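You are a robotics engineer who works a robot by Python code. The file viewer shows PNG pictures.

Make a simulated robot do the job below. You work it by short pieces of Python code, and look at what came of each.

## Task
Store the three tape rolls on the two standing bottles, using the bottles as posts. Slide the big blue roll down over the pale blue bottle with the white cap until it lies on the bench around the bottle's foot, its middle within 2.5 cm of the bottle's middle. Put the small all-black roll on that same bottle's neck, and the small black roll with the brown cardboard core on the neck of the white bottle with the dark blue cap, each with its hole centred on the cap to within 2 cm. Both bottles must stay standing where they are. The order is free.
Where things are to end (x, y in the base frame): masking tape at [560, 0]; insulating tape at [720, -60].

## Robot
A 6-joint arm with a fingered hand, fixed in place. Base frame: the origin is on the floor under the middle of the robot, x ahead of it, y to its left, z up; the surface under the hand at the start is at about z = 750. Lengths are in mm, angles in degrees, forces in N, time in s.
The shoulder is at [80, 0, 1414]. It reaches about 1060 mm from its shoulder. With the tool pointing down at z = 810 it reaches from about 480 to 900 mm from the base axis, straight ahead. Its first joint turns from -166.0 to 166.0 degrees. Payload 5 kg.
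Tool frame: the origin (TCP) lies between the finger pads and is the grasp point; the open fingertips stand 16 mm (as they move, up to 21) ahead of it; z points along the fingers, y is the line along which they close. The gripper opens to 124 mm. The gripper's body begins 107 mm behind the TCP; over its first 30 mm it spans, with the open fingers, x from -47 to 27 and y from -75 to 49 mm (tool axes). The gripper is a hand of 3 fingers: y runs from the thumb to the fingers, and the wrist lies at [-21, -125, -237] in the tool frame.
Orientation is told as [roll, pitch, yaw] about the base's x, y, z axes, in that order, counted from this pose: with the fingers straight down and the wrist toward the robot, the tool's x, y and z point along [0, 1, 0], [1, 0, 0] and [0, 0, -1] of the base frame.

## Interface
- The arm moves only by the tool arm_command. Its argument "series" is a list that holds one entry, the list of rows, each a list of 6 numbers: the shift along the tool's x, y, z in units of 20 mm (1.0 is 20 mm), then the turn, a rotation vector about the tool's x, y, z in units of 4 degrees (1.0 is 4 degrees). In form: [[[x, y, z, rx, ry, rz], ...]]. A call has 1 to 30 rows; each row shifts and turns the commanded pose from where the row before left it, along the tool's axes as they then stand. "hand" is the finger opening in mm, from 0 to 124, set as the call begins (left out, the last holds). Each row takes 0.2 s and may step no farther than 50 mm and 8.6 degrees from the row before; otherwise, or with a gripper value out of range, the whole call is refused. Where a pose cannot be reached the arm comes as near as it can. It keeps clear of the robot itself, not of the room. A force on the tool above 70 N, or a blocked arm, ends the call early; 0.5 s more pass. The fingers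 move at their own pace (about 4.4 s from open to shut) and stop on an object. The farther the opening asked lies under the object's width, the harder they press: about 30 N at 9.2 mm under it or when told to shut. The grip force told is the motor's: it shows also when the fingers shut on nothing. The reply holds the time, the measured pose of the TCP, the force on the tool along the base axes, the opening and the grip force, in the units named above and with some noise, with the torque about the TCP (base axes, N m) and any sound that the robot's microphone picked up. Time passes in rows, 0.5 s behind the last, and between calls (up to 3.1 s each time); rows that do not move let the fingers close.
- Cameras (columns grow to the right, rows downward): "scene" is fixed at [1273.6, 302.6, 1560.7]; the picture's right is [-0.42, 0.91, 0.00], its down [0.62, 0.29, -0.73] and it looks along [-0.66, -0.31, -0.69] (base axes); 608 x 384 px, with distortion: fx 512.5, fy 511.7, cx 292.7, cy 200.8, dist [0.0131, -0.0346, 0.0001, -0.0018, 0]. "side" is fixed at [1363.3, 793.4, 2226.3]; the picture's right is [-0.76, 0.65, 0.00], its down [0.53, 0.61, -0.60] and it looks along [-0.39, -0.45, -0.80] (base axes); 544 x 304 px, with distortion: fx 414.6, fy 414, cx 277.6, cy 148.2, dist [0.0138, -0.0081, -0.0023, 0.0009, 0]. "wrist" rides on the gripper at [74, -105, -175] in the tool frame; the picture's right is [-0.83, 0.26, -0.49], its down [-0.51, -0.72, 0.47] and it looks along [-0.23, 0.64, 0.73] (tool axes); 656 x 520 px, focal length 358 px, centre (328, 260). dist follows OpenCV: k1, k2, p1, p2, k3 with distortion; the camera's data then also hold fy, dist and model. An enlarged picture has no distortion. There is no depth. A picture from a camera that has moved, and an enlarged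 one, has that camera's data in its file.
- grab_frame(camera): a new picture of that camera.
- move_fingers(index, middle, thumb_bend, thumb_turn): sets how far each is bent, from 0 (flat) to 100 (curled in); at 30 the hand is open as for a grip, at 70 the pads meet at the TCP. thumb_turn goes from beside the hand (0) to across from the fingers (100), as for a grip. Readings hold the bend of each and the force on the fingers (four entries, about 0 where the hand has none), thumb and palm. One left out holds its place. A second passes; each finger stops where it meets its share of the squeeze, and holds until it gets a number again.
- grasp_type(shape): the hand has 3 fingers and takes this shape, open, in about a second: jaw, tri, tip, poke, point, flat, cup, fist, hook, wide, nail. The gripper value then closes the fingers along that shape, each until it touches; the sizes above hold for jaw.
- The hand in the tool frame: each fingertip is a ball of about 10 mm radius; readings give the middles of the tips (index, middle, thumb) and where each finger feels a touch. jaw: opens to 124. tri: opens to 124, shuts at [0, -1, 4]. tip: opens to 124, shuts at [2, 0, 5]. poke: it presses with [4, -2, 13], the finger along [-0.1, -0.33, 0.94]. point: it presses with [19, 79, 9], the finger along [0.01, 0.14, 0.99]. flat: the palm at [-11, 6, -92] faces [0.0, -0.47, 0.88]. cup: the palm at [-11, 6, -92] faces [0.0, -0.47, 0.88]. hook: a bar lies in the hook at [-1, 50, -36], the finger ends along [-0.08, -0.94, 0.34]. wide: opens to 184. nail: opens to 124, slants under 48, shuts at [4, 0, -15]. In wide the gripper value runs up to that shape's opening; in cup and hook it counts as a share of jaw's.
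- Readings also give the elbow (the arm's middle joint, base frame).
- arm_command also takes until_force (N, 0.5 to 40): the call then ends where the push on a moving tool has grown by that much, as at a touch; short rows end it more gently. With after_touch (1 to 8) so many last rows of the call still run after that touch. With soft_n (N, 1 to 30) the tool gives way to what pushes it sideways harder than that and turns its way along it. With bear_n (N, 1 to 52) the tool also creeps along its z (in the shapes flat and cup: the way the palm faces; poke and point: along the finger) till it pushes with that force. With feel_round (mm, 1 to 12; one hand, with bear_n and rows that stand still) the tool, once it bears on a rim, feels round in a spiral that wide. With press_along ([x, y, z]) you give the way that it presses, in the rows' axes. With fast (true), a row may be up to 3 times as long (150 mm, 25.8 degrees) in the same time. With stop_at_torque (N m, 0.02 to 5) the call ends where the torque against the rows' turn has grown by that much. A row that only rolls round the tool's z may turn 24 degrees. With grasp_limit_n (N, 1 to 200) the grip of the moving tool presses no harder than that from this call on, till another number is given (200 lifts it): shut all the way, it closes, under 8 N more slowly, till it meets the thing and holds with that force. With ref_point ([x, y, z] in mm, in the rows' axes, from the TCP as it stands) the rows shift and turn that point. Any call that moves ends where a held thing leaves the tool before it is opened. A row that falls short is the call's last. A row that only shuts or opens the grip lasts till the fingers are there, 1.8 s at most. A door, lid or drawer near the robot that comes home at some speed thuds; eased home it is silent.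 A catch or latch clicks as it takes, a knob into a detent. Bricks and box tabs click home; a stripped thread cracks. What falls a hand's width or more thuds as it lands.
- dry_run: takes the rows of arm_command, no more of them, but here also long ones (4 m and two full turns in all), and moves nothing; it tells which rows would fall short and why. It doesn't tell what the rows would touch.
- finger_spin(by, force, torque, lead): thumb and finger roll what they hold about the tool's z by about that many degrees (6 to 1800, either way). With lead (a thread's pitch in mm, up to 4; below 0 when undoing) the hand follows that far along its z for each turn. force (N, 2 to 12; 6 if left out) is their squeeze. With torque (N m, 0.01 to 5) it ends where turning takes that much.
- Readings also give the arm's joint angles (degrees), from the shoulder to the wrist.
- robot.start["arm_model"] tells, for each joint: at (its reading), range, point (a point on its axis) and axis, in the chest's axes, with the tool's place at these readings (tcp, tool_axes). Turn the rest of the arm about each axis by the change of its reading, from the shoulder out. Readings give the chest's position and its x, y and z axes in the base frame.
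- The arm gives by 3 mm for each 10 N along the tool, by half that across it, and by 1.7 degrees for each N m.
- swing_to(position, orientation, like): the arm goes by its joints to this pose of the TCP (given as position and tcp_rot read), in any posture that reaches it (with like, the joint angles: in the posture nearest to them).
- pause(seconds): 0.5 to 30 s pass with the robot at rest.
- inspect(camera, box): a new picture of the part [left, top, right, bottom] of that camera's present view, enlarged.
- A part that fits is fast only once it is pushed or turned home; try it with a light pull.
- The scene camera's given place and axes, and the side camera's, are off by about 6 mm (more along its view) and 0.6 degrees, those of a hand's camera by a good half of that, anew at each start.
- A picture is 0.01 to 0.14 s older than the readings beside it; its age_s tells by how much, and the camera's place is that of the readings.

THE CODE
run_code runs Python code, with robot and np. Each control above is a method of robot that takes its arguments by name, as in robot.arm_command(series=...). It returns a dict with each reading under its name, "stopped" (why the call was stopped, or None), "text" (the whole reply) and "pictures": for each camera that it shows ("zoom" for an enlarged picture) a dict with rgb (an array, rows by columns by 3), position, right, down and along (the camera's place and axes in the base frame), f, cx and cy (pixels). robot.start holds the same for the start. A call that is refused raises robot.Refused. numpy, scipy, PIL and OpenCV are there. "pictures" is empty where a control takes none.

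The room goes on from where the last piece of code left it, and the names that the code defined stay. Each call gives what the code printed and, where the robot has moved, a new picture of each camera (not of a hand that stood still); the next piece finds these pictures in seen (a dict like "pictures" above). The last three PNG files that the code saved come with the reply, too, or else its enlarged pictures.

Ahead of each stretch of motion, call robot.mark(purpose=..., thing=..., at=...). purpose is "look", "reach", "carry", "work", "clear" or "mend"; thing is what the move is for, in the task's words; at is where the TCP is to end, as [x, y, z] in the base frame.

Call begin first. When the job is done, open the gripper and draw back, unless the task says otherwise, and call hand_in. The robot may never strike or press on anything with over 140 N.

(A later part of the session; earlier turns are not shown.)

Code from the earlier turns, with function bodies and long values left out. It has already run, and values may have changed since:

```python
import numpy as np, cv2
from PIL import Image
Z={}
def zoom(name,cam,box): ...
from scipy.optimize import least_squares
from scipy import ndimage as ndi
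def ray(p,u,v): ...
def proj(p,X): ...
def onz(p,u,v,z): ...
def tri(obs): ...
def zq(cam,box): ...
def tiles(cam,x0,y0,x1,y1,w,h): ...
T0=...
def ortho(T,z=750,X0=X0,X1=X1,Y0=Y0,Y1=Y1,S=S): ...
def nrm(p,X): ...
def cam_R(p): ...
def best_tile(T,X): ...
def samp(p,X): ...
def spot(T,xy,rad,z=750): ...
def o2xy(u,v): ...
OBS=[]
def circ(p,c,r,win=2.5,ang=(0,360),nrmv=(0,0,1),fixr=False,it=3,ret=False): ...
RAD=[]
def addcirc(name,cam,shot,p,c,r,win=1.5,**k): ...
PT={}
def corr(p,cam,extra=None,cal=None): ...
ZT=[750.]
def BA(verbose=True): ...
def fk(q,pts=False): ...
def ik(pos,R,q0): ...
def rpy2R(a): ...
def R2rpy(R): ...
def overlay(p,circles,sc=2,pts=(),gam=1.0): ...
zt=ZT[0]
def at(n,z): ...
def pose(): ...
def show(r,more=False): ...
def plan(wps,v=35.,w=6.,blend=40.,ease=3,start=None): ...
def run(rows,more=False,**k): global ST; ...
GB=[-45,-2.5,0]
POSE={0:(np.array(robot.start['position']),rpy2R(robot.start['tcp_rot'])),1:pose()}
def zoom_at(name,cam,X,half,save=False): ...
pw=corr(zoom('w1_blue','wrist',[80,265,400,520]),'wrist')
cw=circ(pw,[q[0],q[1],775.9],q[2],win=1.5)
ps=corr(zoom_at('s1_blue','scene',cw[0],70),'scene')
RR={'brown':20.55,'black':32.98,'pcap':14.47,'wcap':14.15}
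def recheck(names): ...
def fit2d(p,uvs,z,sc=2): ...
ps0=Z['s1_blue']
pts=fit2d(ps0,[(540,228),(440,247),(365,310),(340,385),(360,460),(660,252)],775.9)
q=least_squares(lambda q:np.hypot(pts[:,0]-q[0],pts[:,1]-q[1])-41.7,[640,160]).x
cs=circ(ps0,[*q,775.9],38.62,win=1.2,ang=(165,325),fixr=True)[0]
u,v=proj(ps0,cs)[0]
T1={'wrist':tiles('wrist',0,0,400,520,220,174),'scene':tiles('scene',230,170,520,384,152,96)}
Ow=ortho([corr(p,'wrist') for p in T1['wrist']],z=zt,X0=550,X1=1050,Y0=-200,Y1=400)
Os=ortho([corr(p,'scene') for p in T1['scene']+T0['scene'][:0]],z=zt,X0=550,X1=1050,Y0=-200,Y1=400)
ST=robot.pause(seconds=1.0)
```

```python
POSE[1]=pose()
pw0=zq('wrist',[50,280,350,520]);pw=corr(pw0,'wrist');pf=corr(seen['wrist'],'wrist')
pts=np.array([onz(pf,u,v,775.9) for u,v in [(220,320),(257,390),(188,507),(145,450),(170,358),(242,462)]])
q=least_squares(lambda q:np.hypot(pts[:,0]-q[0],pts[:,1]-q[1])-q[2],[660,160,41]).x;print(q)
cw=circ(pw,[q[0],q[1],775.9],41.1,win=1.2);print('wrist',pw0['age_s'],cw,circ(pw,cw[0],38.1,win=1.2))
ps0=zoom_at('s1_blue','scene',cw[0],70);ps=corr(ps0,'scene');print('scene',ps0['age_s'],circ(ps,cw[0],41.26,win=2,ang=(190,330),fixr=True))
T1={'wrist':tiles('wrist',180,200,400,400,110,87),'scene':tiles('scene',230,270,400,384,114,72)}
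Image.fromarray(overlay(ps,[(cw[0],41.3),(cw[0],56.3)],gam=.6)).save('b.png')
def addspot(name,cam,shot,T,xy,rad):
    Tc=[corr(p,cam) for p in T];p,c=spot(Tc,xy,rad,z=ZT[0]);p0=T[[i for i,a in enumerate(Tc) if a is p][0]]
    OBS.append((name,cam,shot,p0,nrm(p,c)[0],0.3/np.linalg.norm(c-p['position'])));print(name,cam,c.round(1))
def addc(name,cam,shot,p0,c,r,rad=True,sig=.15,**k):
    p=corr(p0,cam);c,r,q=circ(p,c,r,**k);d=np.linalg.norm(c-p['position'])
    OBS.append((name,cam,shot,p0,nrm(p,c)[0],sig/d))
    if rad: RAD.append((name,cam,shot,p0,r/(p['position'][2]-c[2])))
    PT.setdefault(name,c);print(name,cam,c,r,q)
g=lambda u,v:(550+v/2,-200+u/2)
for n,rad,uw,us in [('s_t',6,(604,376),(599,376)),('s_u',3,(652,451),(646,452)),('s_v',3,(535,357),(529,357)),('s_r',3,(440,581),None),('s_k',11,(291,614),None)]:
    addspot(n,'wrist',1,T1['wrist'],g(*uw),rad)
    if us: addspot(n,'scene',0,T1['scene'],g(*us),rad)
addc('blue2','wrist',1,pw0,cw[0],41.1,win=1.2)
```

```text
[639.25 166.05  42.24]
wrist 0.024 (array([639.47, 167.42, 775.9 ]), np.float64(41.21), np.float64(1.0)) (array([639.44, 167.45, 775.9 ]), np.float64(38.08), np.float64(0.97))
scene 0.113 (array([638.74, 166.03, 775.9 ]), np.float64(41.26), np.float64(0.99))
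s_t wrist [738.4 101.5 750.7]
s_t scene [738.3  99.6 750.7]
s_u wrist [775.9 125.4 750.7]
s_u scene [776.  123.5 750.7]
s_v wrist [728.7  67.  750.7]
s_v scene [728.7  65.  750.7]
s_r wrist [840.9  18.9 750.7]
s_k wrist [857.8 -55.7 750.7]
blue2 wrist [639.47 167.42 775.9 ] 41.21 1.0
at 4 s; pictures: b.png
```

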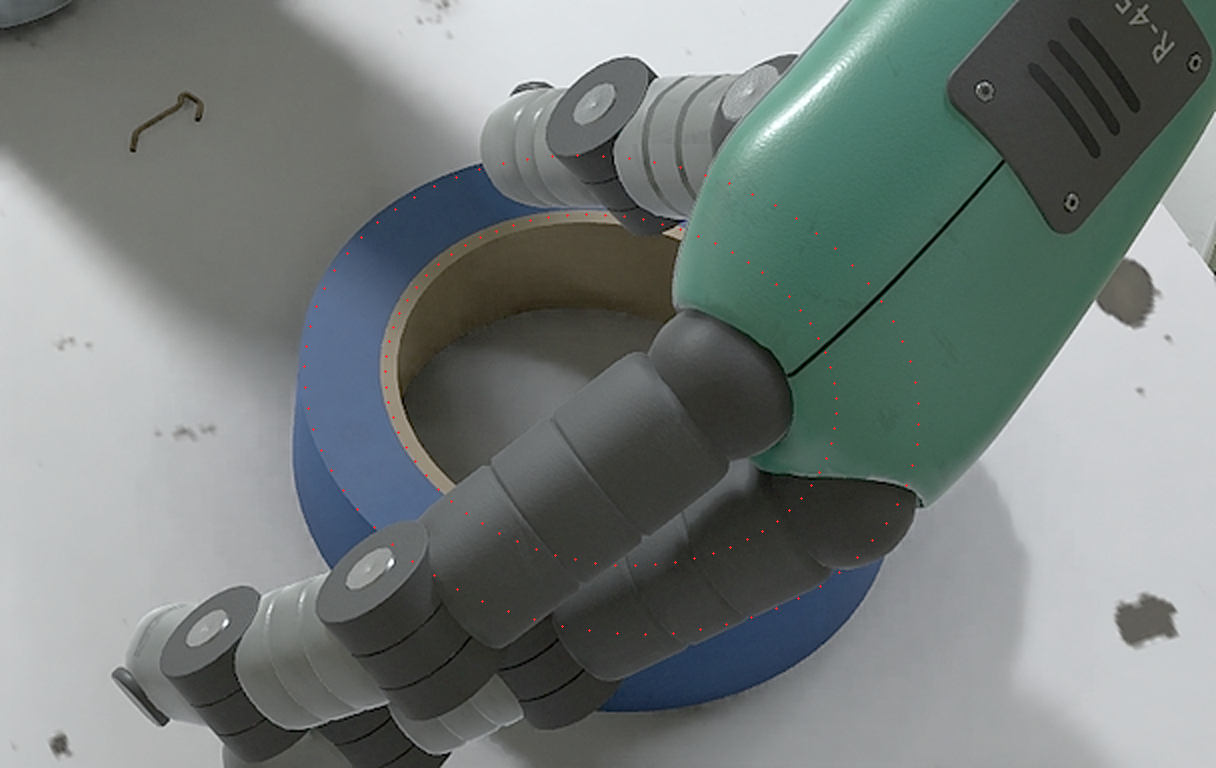

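```python
addc('blue2','scene',0,ps0,[638.74,166.03,775.9],41.26,rad=False,sig=.25,win=1.2,ang=(190,330),fixr=True)
def addpix(name,cam,shot,p,u,v,sig,d):
    OBS.append((name,cam,shot,p,np.array([(u-p['cx'])/p['f'],(v-p['cy'])/p['f']]),sig/d))
pc=dict(Z['w1_cap']);pc.update({k:pw0[k] for k in('position','right','down','along')})
addpix('wcap','wrist',1,pc,(1517-1000+300)/2,565/2,.4,400)
BA()
im=cv2.resize((255*(Z['sc_hand']['rgb']/255.)**.6).astype(np.uint8)[35:125,250:340],None,fx=8,fy=8,interpolation=cv2.INTER_CUBIC);Image.fromarray(im).save('a.png')
P1,R1=pose();tips=[(P1+R1@np.array(t),10) for t in ST['fingertips']]
pz_=zq('wrist',[250,200,440,510])
Image.fromarray(overlay(corr(pz_,'wrist'),[],pts=tips,gam=.6)).save('b.png')
pz_=zq('scene',[305,225,400,320])
Image.fromarray(overlay(corr(pz_,'scene'),[],pts=tips,gam=.6,sc=3)[:,400:1400]).save('c.png')
for a,b in [((894,83),(675,245)),((952,161),(705,305)),((805,180),(592,283)),((866,258),(622,344))]:
    X,e=tri([(corr(Z['sc1_hand'],'scene'),a[0]/2+.25,a[1]/2+.25),(corr(Z['sd1_hand'],'side'),b[0]/2+.25,b[1]/2+.25)])
    t=R1.T@(X-P1);print(t,e,(proj(corr(Z['sc_hand'],'scene'),POSE[0][0]+POSE[0][1]@t)[0]-[250,35])*8)
```

```text
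blue2 scene [638.75 166.04 775.9 ] 41.26 0.99
cost 7.3 n 70 table 749.8 +- 1.3
scene [ 3.76  3.87  4.72 -0.19 -0.09  0.48]
side [-2.99 -0.9  -3.33  0.19  0.13 -0.37]
wrist [-0.53  0.68  0.04  0.08  0.2   0.1 ]
black [ 844.4 -177.4  769.2] [3.  1.8 1.8] r 33.0
blue [698.1 140.6 775. ] [2.6 1.8 1.3] r 41.28
blue2 [639.7 166.7 775.1] [2.6 1.9 1.3] r 41.11
brown [742.1 325.2 769. ] [2.5 2.1 1.4] r 20.56
pcap [560.2   3.9 921.7] [2.9 1.7 1.4] r 14.48
wcap [724.2 -56.5 941.9] [2.8 1.5 1.3] r 14.15
big []
[ -23.44  -26.96 -159.51] [0.1, 0.1] [276.84 117.67]
[   1.34  -28.72 -157.4 ] [0.1, 0.1] [550.95 186.21]
[ -23.28   -1.12 -143.18] [0.1, 0.1] [145.8  431.62]
[   1.45   -2.05 -141.97] [0.2, 0.2] [415.7 497.4]
at 4 s; pictures: a.png, b.png, c.png
```

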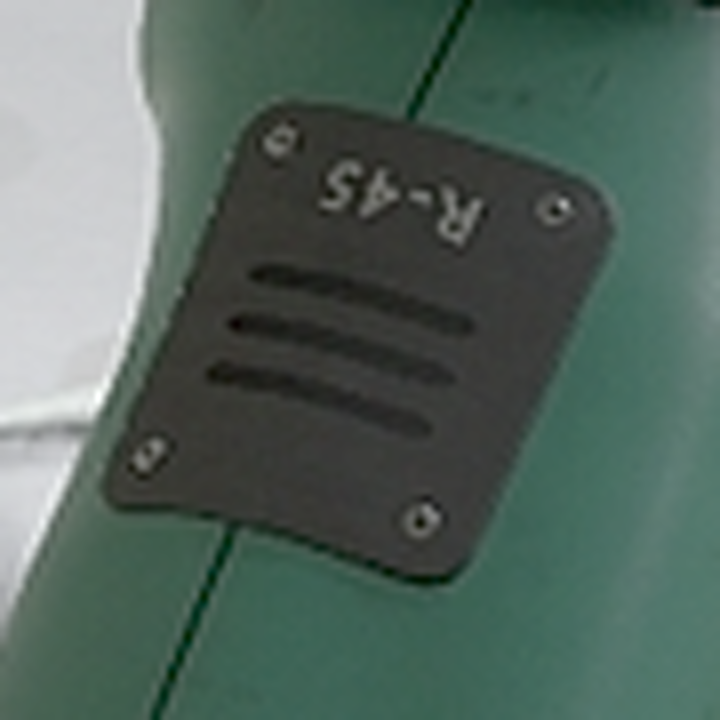

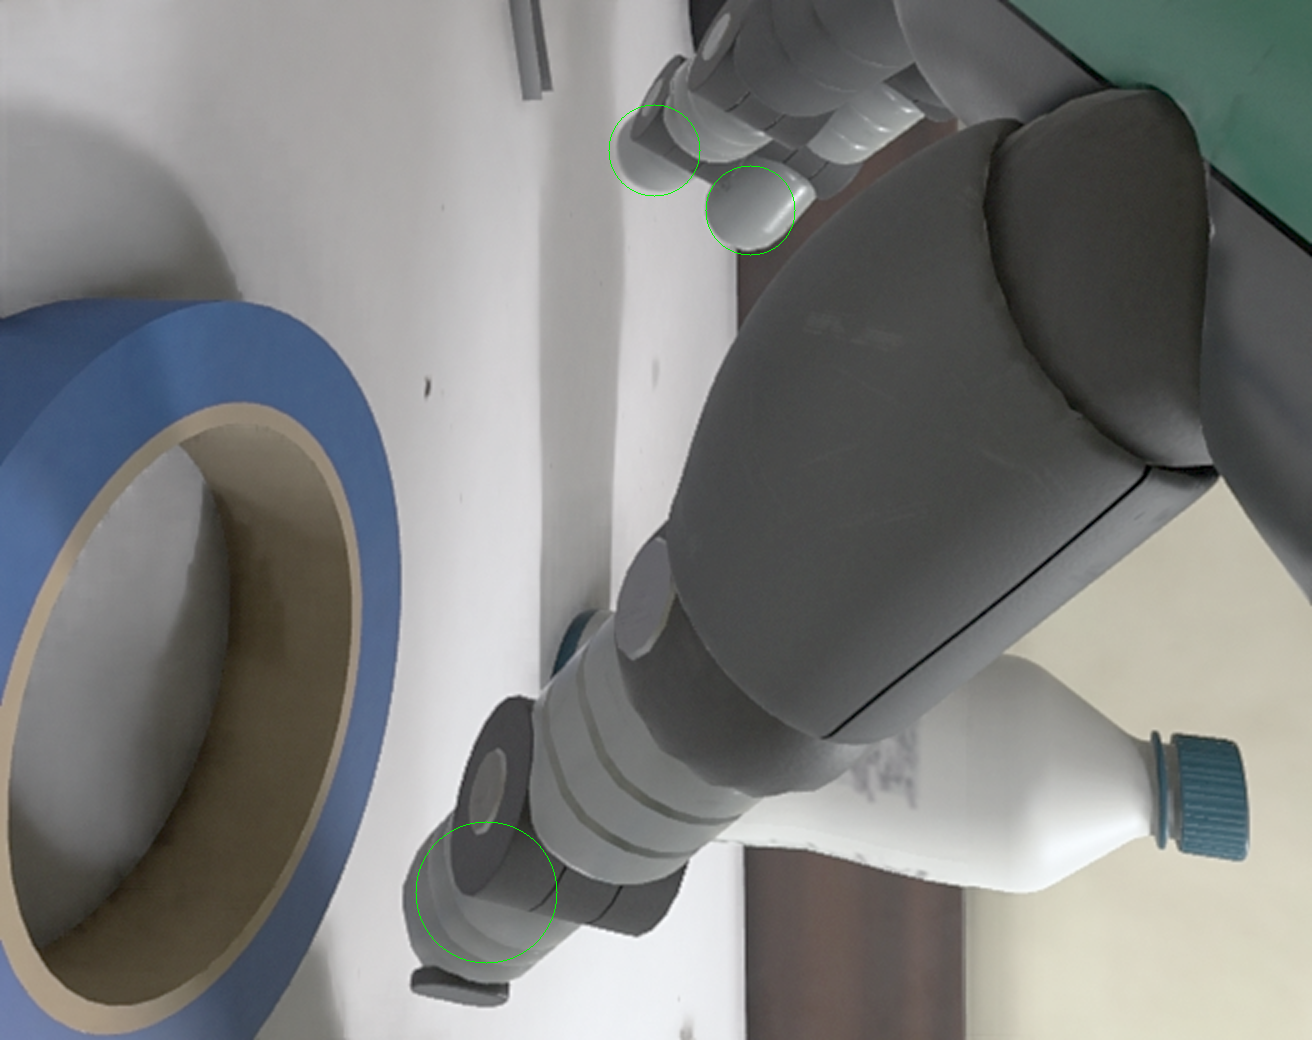

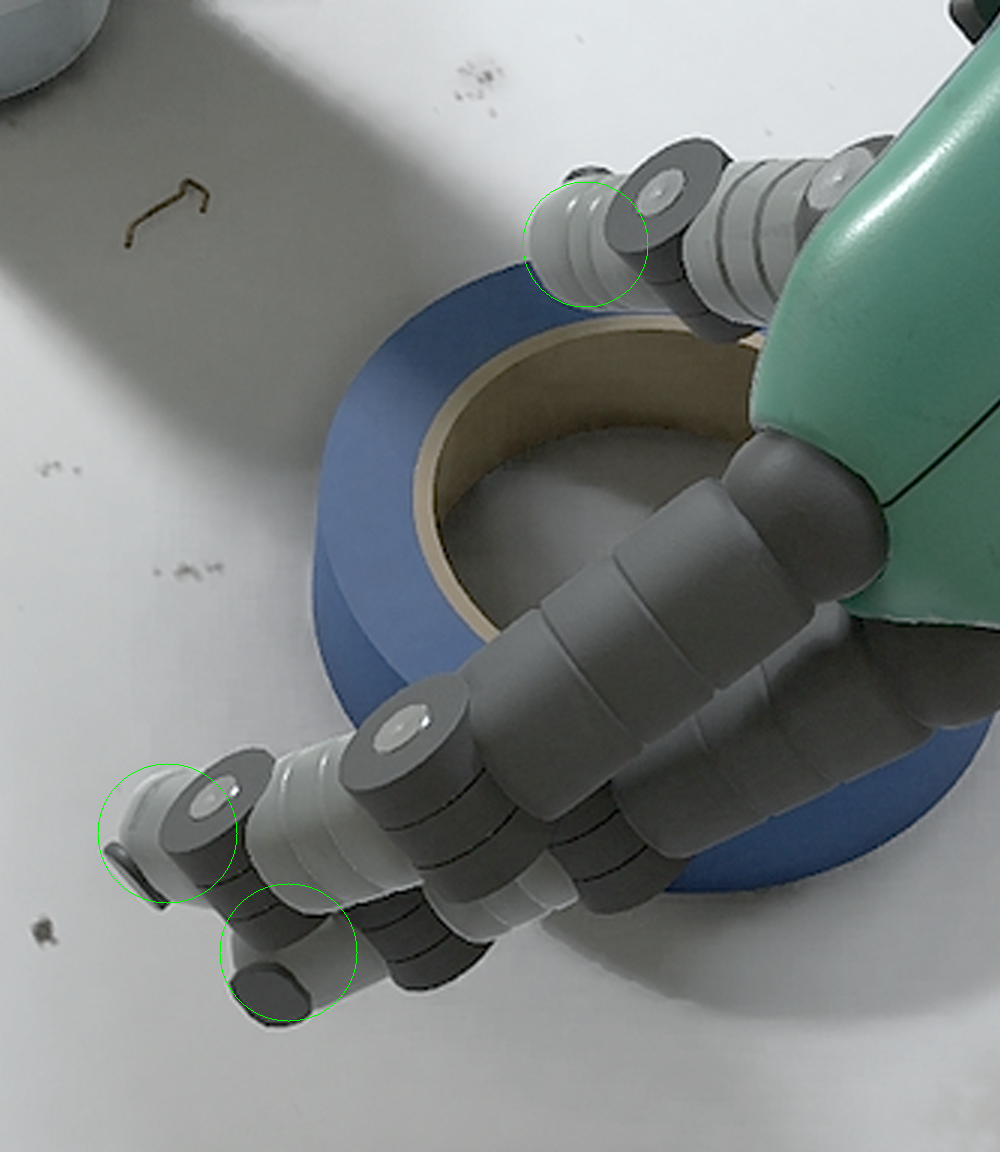

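```python
robot.mark(purpose='reach',thing='big blue roll',at=[640,171.5,770])
rows,poses=plan([([640,171.5,801],GB)],v=25,ease=2)
r=run(rows)
pw=corr(zoom_at('t','wrist',PT['blue2'],70),'wrist');c=circ(pw,PT['blue2'],41.2,win=1.5);print(c)
if c[2]>.55 and np.linalg.norm(c[0]-PT['blue2'])<2:
    rows,poses=plan([([640,171.5,770],GB)],v=5,ease=1)
    r=run(rows,until_force=4)
```

```text
{'clock': 5.6, 'stopped': None, 'position': [639.1, 172.2, 800.5], 'tcp_rot': [-45.0, -2.6, 0.1], 'ft_force': [-0.6, 0.2, 0.0], 'ft_torque': [0.02, 0.03, 0.01], 'opening': 123.6, 'grip_force': 0.0, 'finger forces': [0.1, 0.1, 0.1, 0.0, 0.0, 0.2], 'fingertips': [[9.7, 70.8, 4.3], [-16.5, 71.8, 5.3], [-0.4, -72.1, 2.0]], 'joint angles': [-37.3, 18.5, 0.0, 69.1, -57.4, -79.7, 29.3]}
{"joints allow a turn about the tool's z of": [40.0, -120.0]}
(array([640.28, 166.62, 775.12]), np.float64(40.35), np.float64(0.58))
{'clock': 7.7, 'stopped': None, 'position': [640.5, 170.3, 769.2], 'tcp_rot': [-45.1, -2.5, 0.0], 'ft_force': [0.5, -0.3, 0.1], 'ft_torque': [-0.06, 0.0, 0.01], 'opening': 123.6, 'grip_force': 0.0, 'finger forces': [0.0, 0.0, 0.1, 0.1, 0.1, 0.0], 'fingertips': [[9.7, 70.8, 4.3], [-16.5, 71.8, 5.3], [-0.4, -72.1, 2.0]], 'joint angles': [-37.0, 19.7, 0.0, 62.6, -58.3, -76.6, 33.8]}
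{"joints allow a turn about the tool's z of": [30.0, -110.0]}
at 8 s; pictures: scene, wrist, side, 112_zoom.png
```

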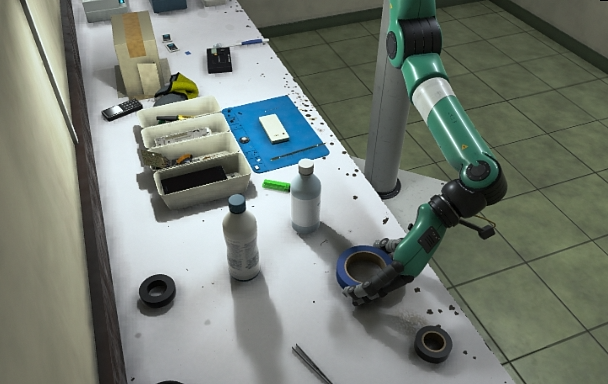

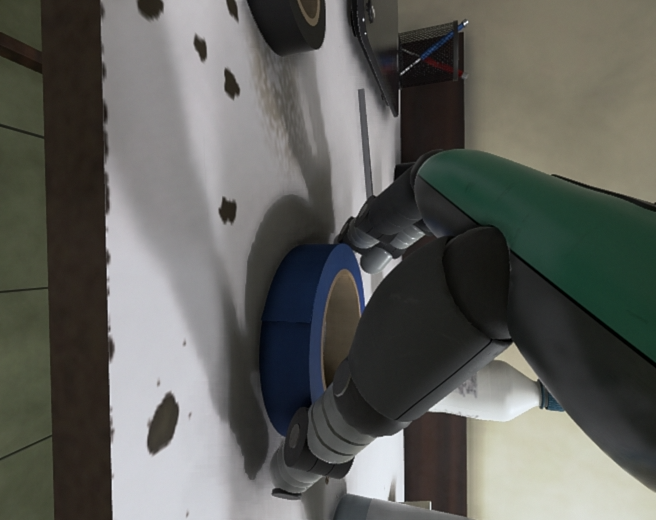

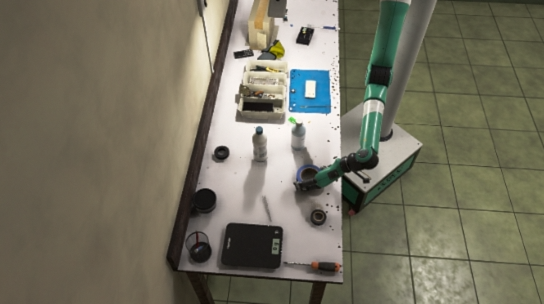

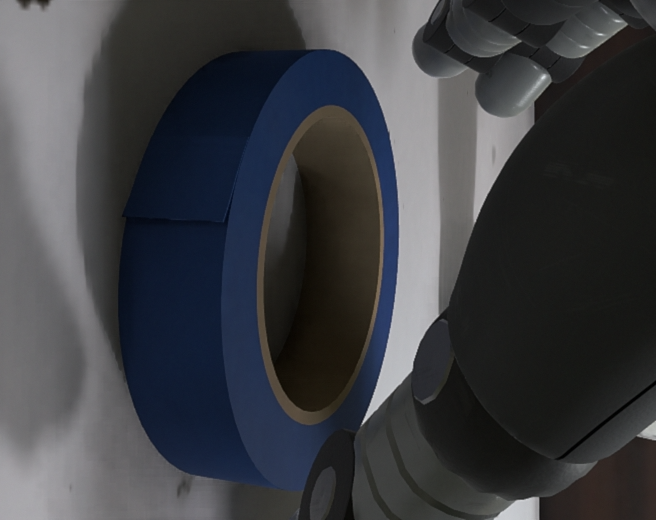

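```python
r=run([[0]*6]*3,hand=100,grasp_limit_n=15,more=True)
def looks(X,half,cams=('scene','side','wrist'),circles=(),gam=.7,sc=2):
    o={}
    for cam,f in zip(cams,'abc'):
        try: p0=zoom_at(cam+'_last',cam,np.array(X,float),half)
        except Exception as e: print(cam,e);continue
        o[cam]=corr(p0,cam);Image.fromarray(overlay(o[cam],circles,gam=gam,sc=sc)).save(f+'.png')
    return o
V=looks(PT['blue2'],85,circles=[(PT['blue2'],41.2)])
```

```text
clock: 8.9
position: [640.2, 170.4, 769.1]
tcp_rot: [-44.9, -2.5, 0.0]
ft_force: [-0.5, -0.3, 0.0]
mean force: [-0.14, -0.06, 0.24]
ft_torque: [-0.05, 0.02, -0.03]
opening: 108.2
grip_force: 15.5
shape: jaw
bend: [36.0, 36.0, 35.0, 98.0]
finger forces: [8.9, 3.3, 0.0, 0.1, 12.7, 0.0]
fingertips: [[8.9, 61.6, 5.9], [-16.1, 62.7, 4.7], [-0.4, -62.0, 4.5]]
touch: [[8.4, 55.4, 5.8], [-11.6, 57.1, 6.6], [0.3, -54.5, 1.0]]
joint angles: [-37.0, 19.7, 0.0, 62.6, -58.2, -76.7, 33.8]
elbow: [224.5, 108.1, 1037.7]
joints allow a turn about the tool's z of: [30.0, -110.0]
chest position: [-0.3, 0.3, 1412.8]
chest axes: [[1.0, 0.0002, 0.0], [-0.0002, 1.0, 0.0], [0.0, 0.0, 1.0]]
at 9 s; pictures: scene, wrist, side, a.png, b.png, c.png
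```

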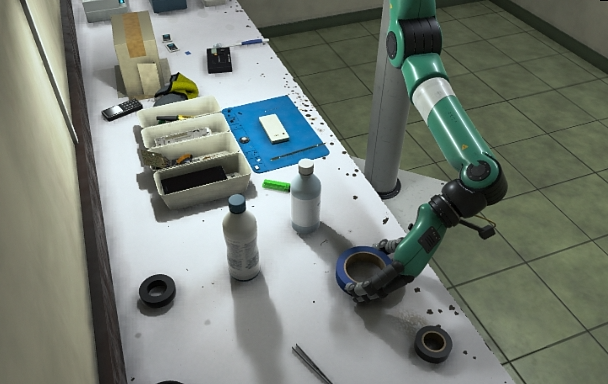

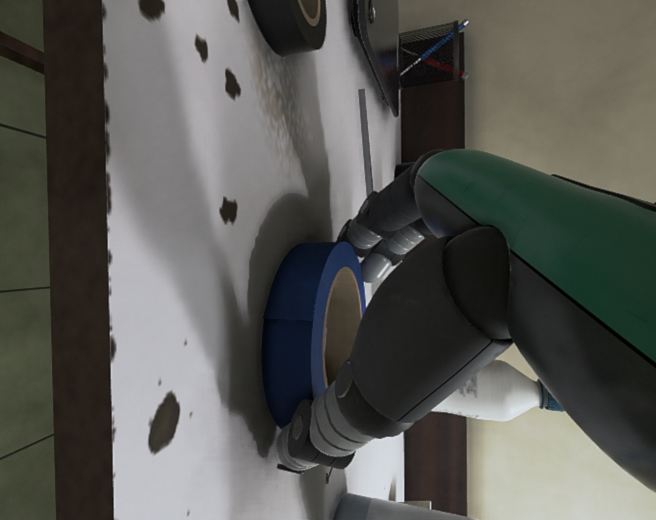

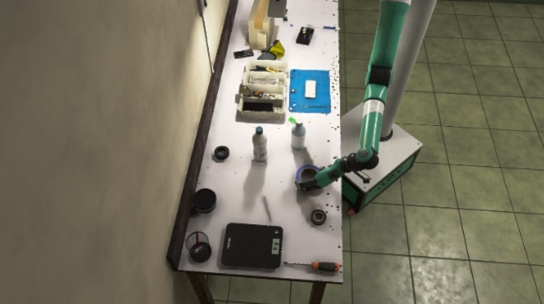

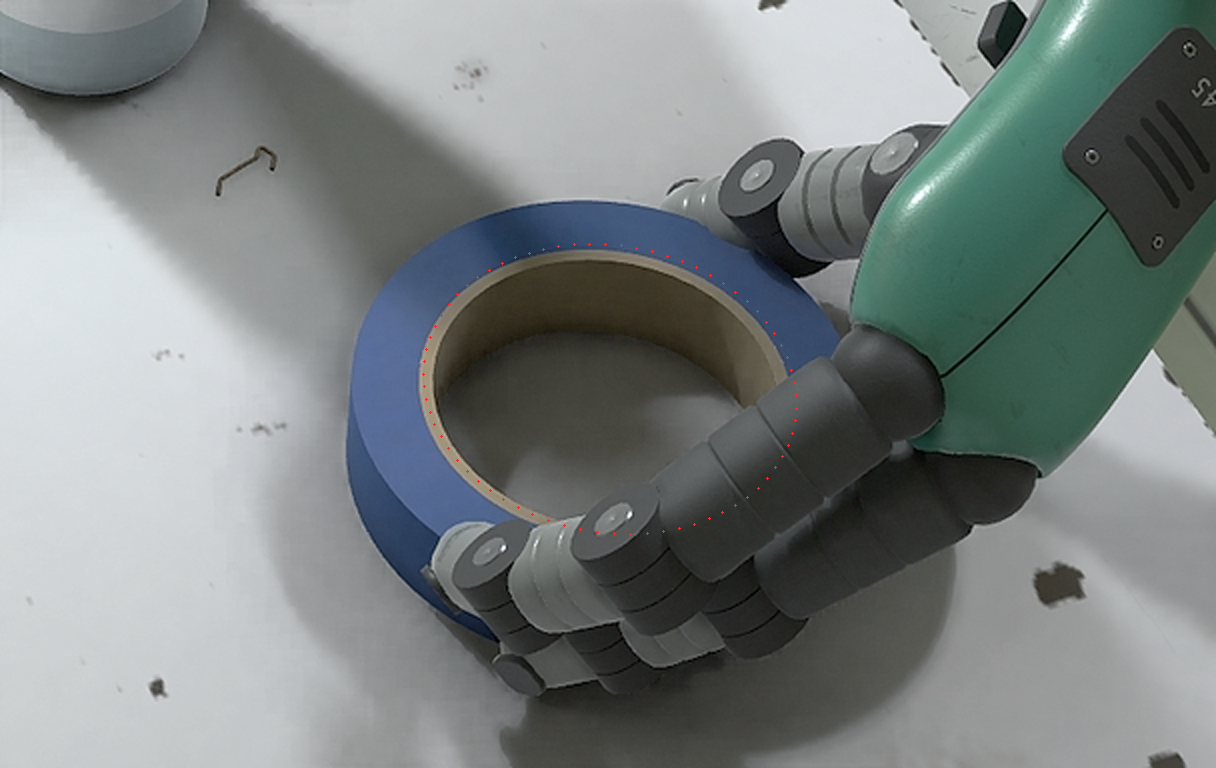

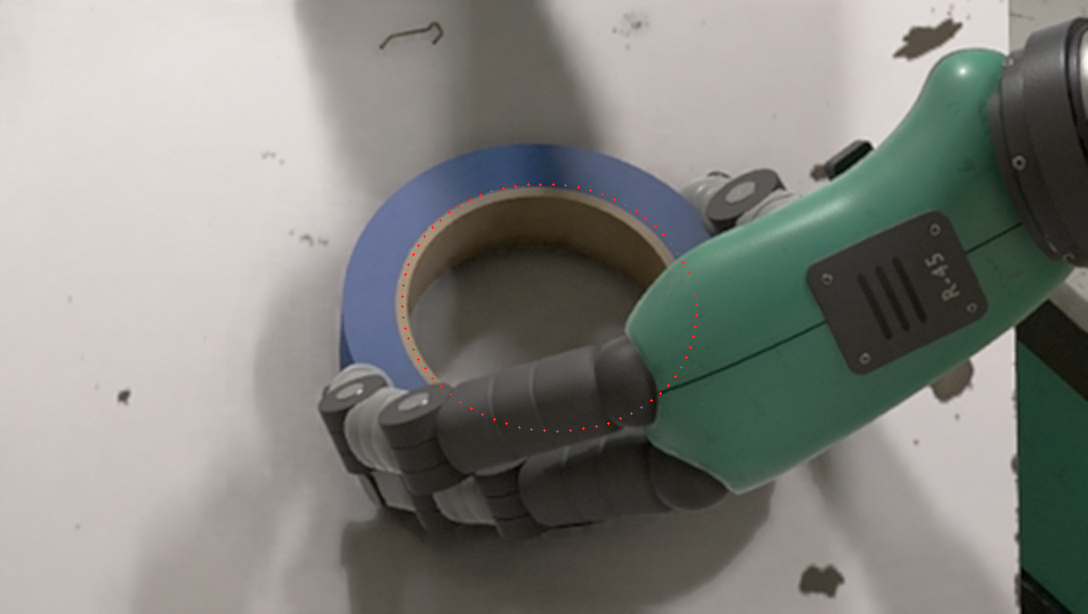

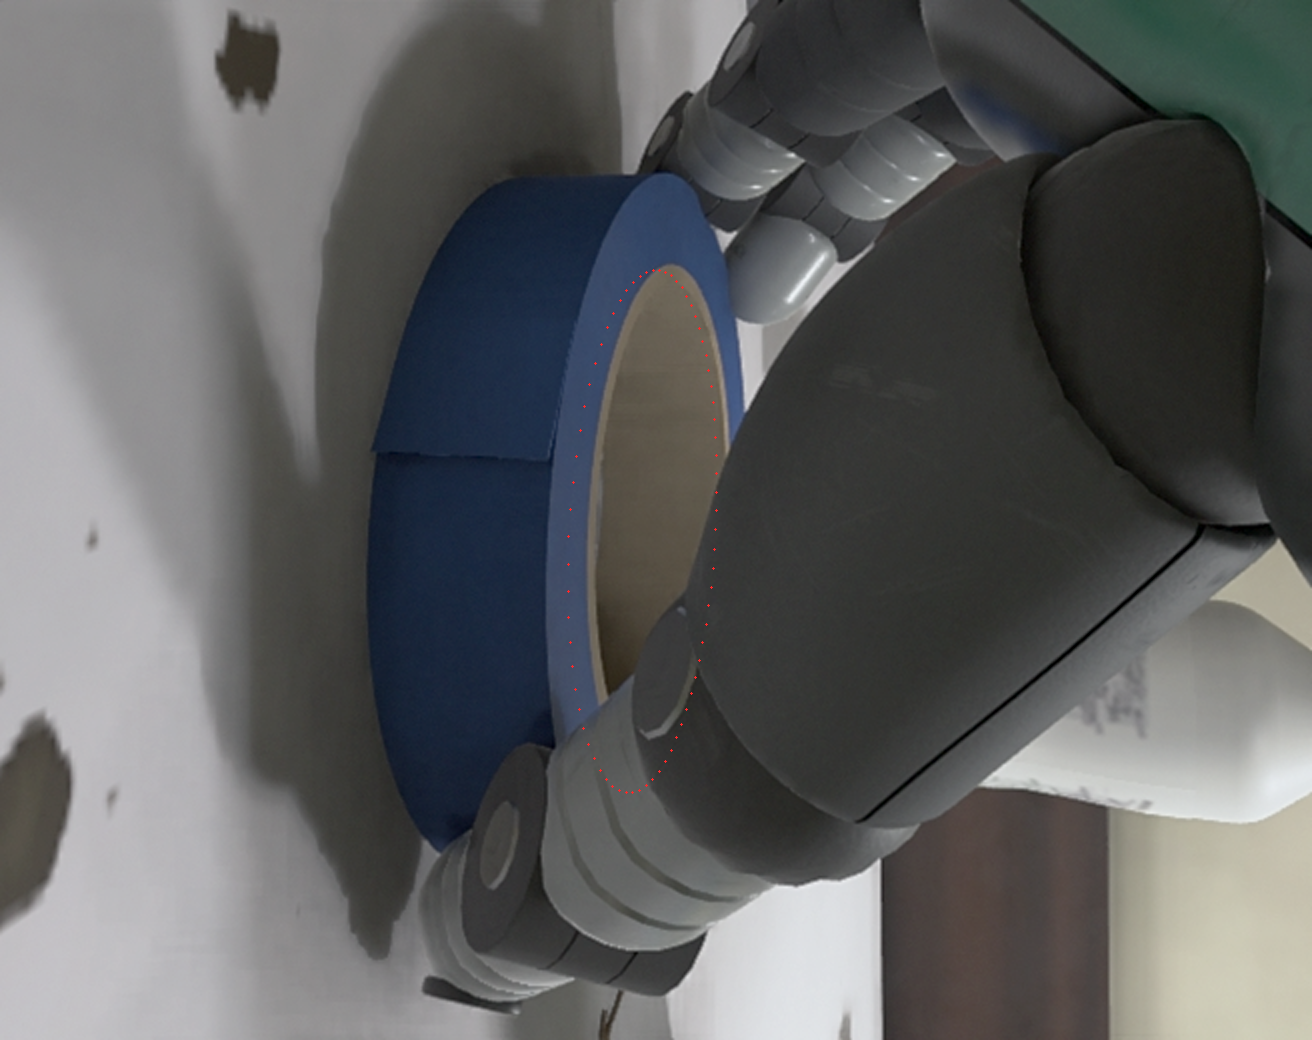

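```python
def ring3d(views,c,radii,n=(0,0,1),wins=(2.5,1.5,1.0,.8),drawn=True,thr=.25):
    n=np.array(n,float);x=np.r_[c,n[0]/n[2],n[1]/n[2]].astype(float);a=np.radians(np.arange(0,360,2.))
    def frame(x):
        n=np.array([x[3],x[4],1]);n/=np.linalg.norm(n);e1=np.cross([0,1,0],n);e1/=np.linalg.norm(e1);return n,np.outer(np.cos(a),e1)+np.outer(np.sin(a),np.cross(n,e1))
    for win in wins:
        n,D=frame(x);s=np.arange(-win,win+.001,.05);E=[]
        for p in views:
            for r,col in radii:
                X=x[:3]+D[:,None]*(r+s)[None,:,None];G=ndi.gaussian_filter1d(samp(p,X),5,axis=1,order=1)
                g=np.linalg.norm(G,axis=-1) if col is None else G@np.array(col,float)/np.linalg.norm(col)
                k=g.argmax(1);ok=(g.max(1)>thr)&(k>1)&(k<len(s)-2);E.append((p['position'],X[np.arange(len(a)),k][ok]-p['position'],r))
        def f(x):
            n,_=frame(x);return np.concatenate([np.linalg.norm(o+d*((x[:3]-o)@n/(d@n))[:,None]-x[:3],axis=1)-r for o,d,r in E])
        x=least_squares(f,x,loss='cauchy',f_scale=win*.2,x_scale=[1,1,1,.03,.03]).x
    n,D=frame(x);res=f(x);print('ring',x[:3].round(2),'tilt',np.degrees(np.arctan(x[3:])).round(1),'inl',(abs(res)<.25).sum(),len(res))
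    if drawn:
        for p,fn in zip(views,'abc'):
            im=overlay(p,[],gam=.6)
            for r,_ in radii:
                for u,v in proj(p,x[:3]+D[::3]*r)*2-.5: cv2.circle(im,(int(round(u)),int(round(v))),1,(255,40,40),-1)
            Image.fromarray(im).save(fn+'.png')
    return x[:3],n
BLUE=[(41.27,(-1,-.3,1)),(38.15,(1,1,1))]
c,n=ring3d([V['scene'],V['side']],[640.5,165,776],BLUE,drawn=False)
P,R=pose();HOLD=(R.T@(c-P),R.T@n);print(c-P)
off=c-P;tgt=np.r_[PT['pcap'][:2]-off[:2],957]
robot.mark(purpose='carry',thing='big blue roll',at=[float(tgt[0]),float(tgt[1]),769])
rows,poses=plan([([640,170,820],GB,18),([612,112,957],None),(tgt,None)],v=28,ease=3)
for p,_ in poses: print(p.round(0),end=' ')
r=run(rows,more=True)
P,R=pose();V=looks(P+R@HOLD[0],85,cams=('scene','side'))
c,n=ring3d([V['scene'],V['side']],P+R@HOLD[0],BLUE,n=R@HOLD[1]);print(c-P)
```

```text
ring [641.61 166.3  774.93] tilt [-0.  -0.1] inl 443 459
[ 1.41 -4.1   5.83]
[640. 170. 769.] [640. 170. 772.] [640. 170. 780.] [640. 170. 794.] [639. 168. 813.] [637. 163. 833.] [633. 154. 857.] [628. 144. 881.] [623. 134. 906.] [617. 123. 929.] [610. 108. 946.] [600.  90. 955.] [589.  66. 957.] [576.  42. 957.] [567.  23. 957.] [561.  12. 957.] [559.   8. 957.] clock: 12.4
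position: [560.6, 8.7, 958.1]
tcp_rot: [-44.9, -2.5, 0.1]
ft_force: [0.1, 0.3, -0.8]
ft_torque: [0.02, 0.0, -0.02]
opening: 108.7
grip_force: 15.1
shape: jaw
bend: [36.0, 36.0, 35.0, 98.0]
finger forces: [9.6, 3.2, 0.1, 0.0, 12.7, 0.1]
fingertips: [[8.9, 61.6, 5.9], [-16.7, 62.1, 5.3], [1.6, -61.9, 4.3]]
touch: [[8.4, 55.2, 5.6], [-10.1, 57.2, 7.2], [0.8, -54.0, 1.0]]
joint angles: [-24.9, -0.2, 0.0, 118.1, -50.8, -87.6, -2.4]
elbow: [115.2, 16.2, 1001.0]
joints allow a turn about the tool's z of: [80.0, -70.0]
chest position: [-0.3, 0.3, 1412.8]
chest axes: [[1.0, 0.0002, 0.0], [-0.0002, 1.0, 0.0], [0.0, 0.0, 1.0]]
ring [559.64   3.68 962.9 ] tilt [-0.3 -2.2] inl 316 370
[-0.96 -5.02  4.8 ]
at 12 s; pictures: scene, wrist, side, a.png, b.png
```

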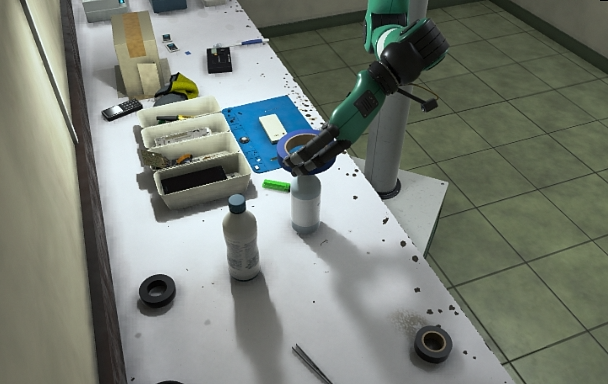

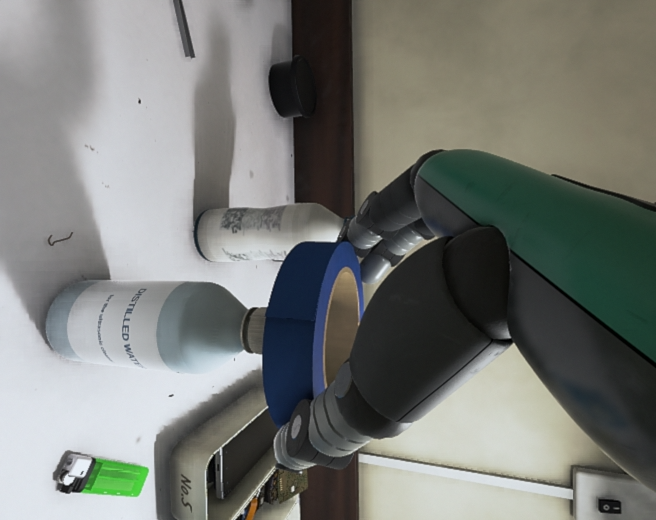

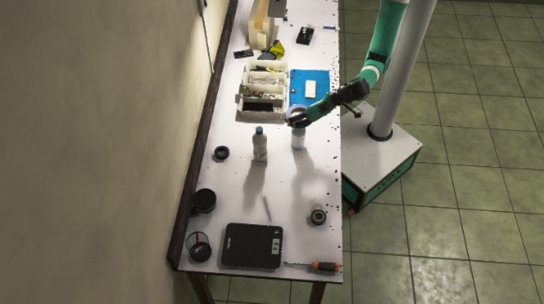

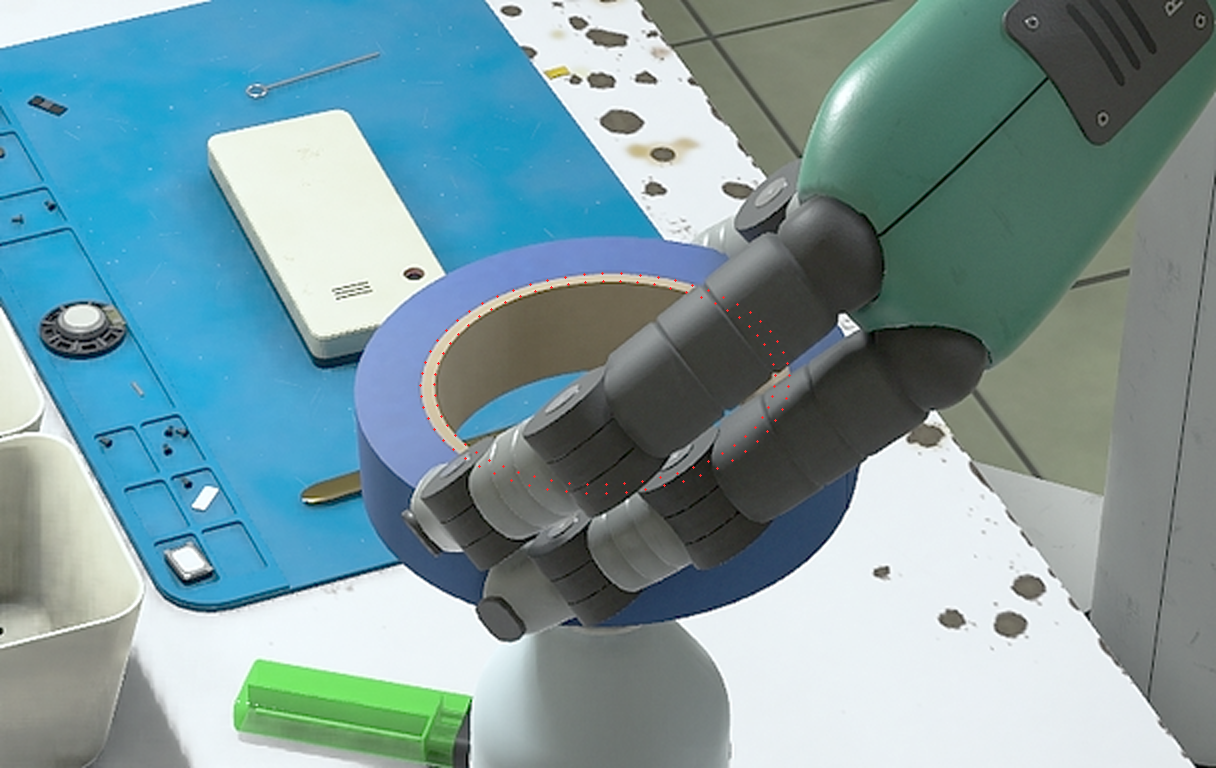

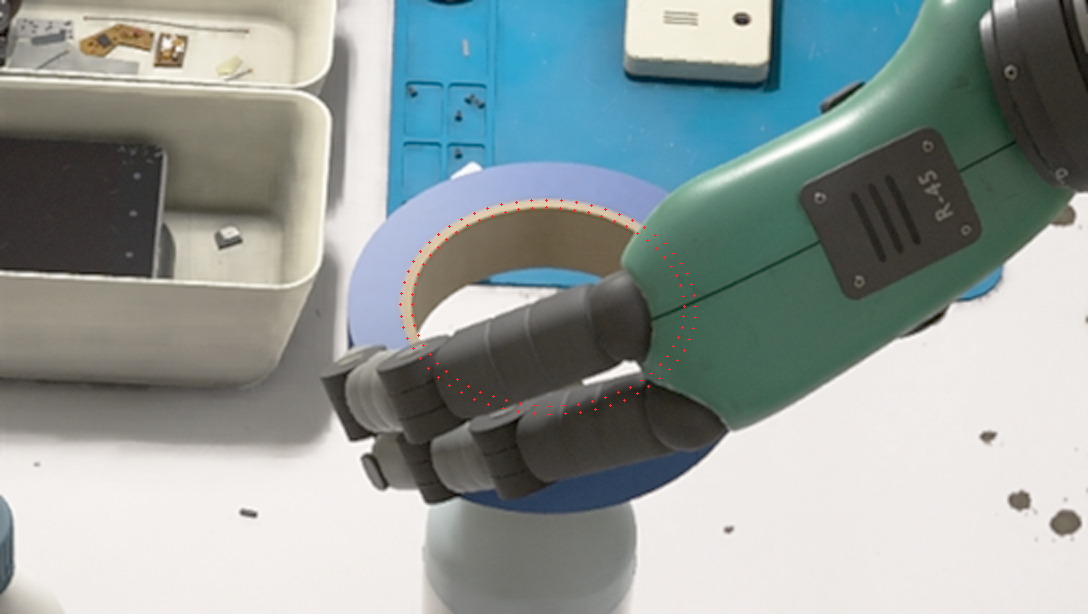

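```python
POSE[2]=pose();HOLD=(R.T@(c-P),R.T@n)
pw0=zq('wrist',[30,190,400,480]);pw=corr(pw0,'wrist');pz=PT['pcap'][2]
Image.fromarray(overlay(pw,[(at('pcap',pz-17),15),(at('pcap',pz-60),31),(at('pcap',ZT[0]+6),31),(c,41.3),(c,56.3)],gam=.7)).save('c.png')
cw,nw=ring3d([corr(zq('wrist',[250,235,380,440]),'wrist')],c,BLUE,n=n)
p=corr(zoom_at('t','scene',at('pcap',790),70),'scene');Image.fromarray(overlay(p,[(at('pcap',pz-60),31),(at('pcap',ZT[0]+6),31)])).save('b.png')
```

```text
ring [560.78   3.78 963.47] tilt [-0.4 -2.4] inl 178 199
at 12 s; pictures: c.png, a.png, b.png
```

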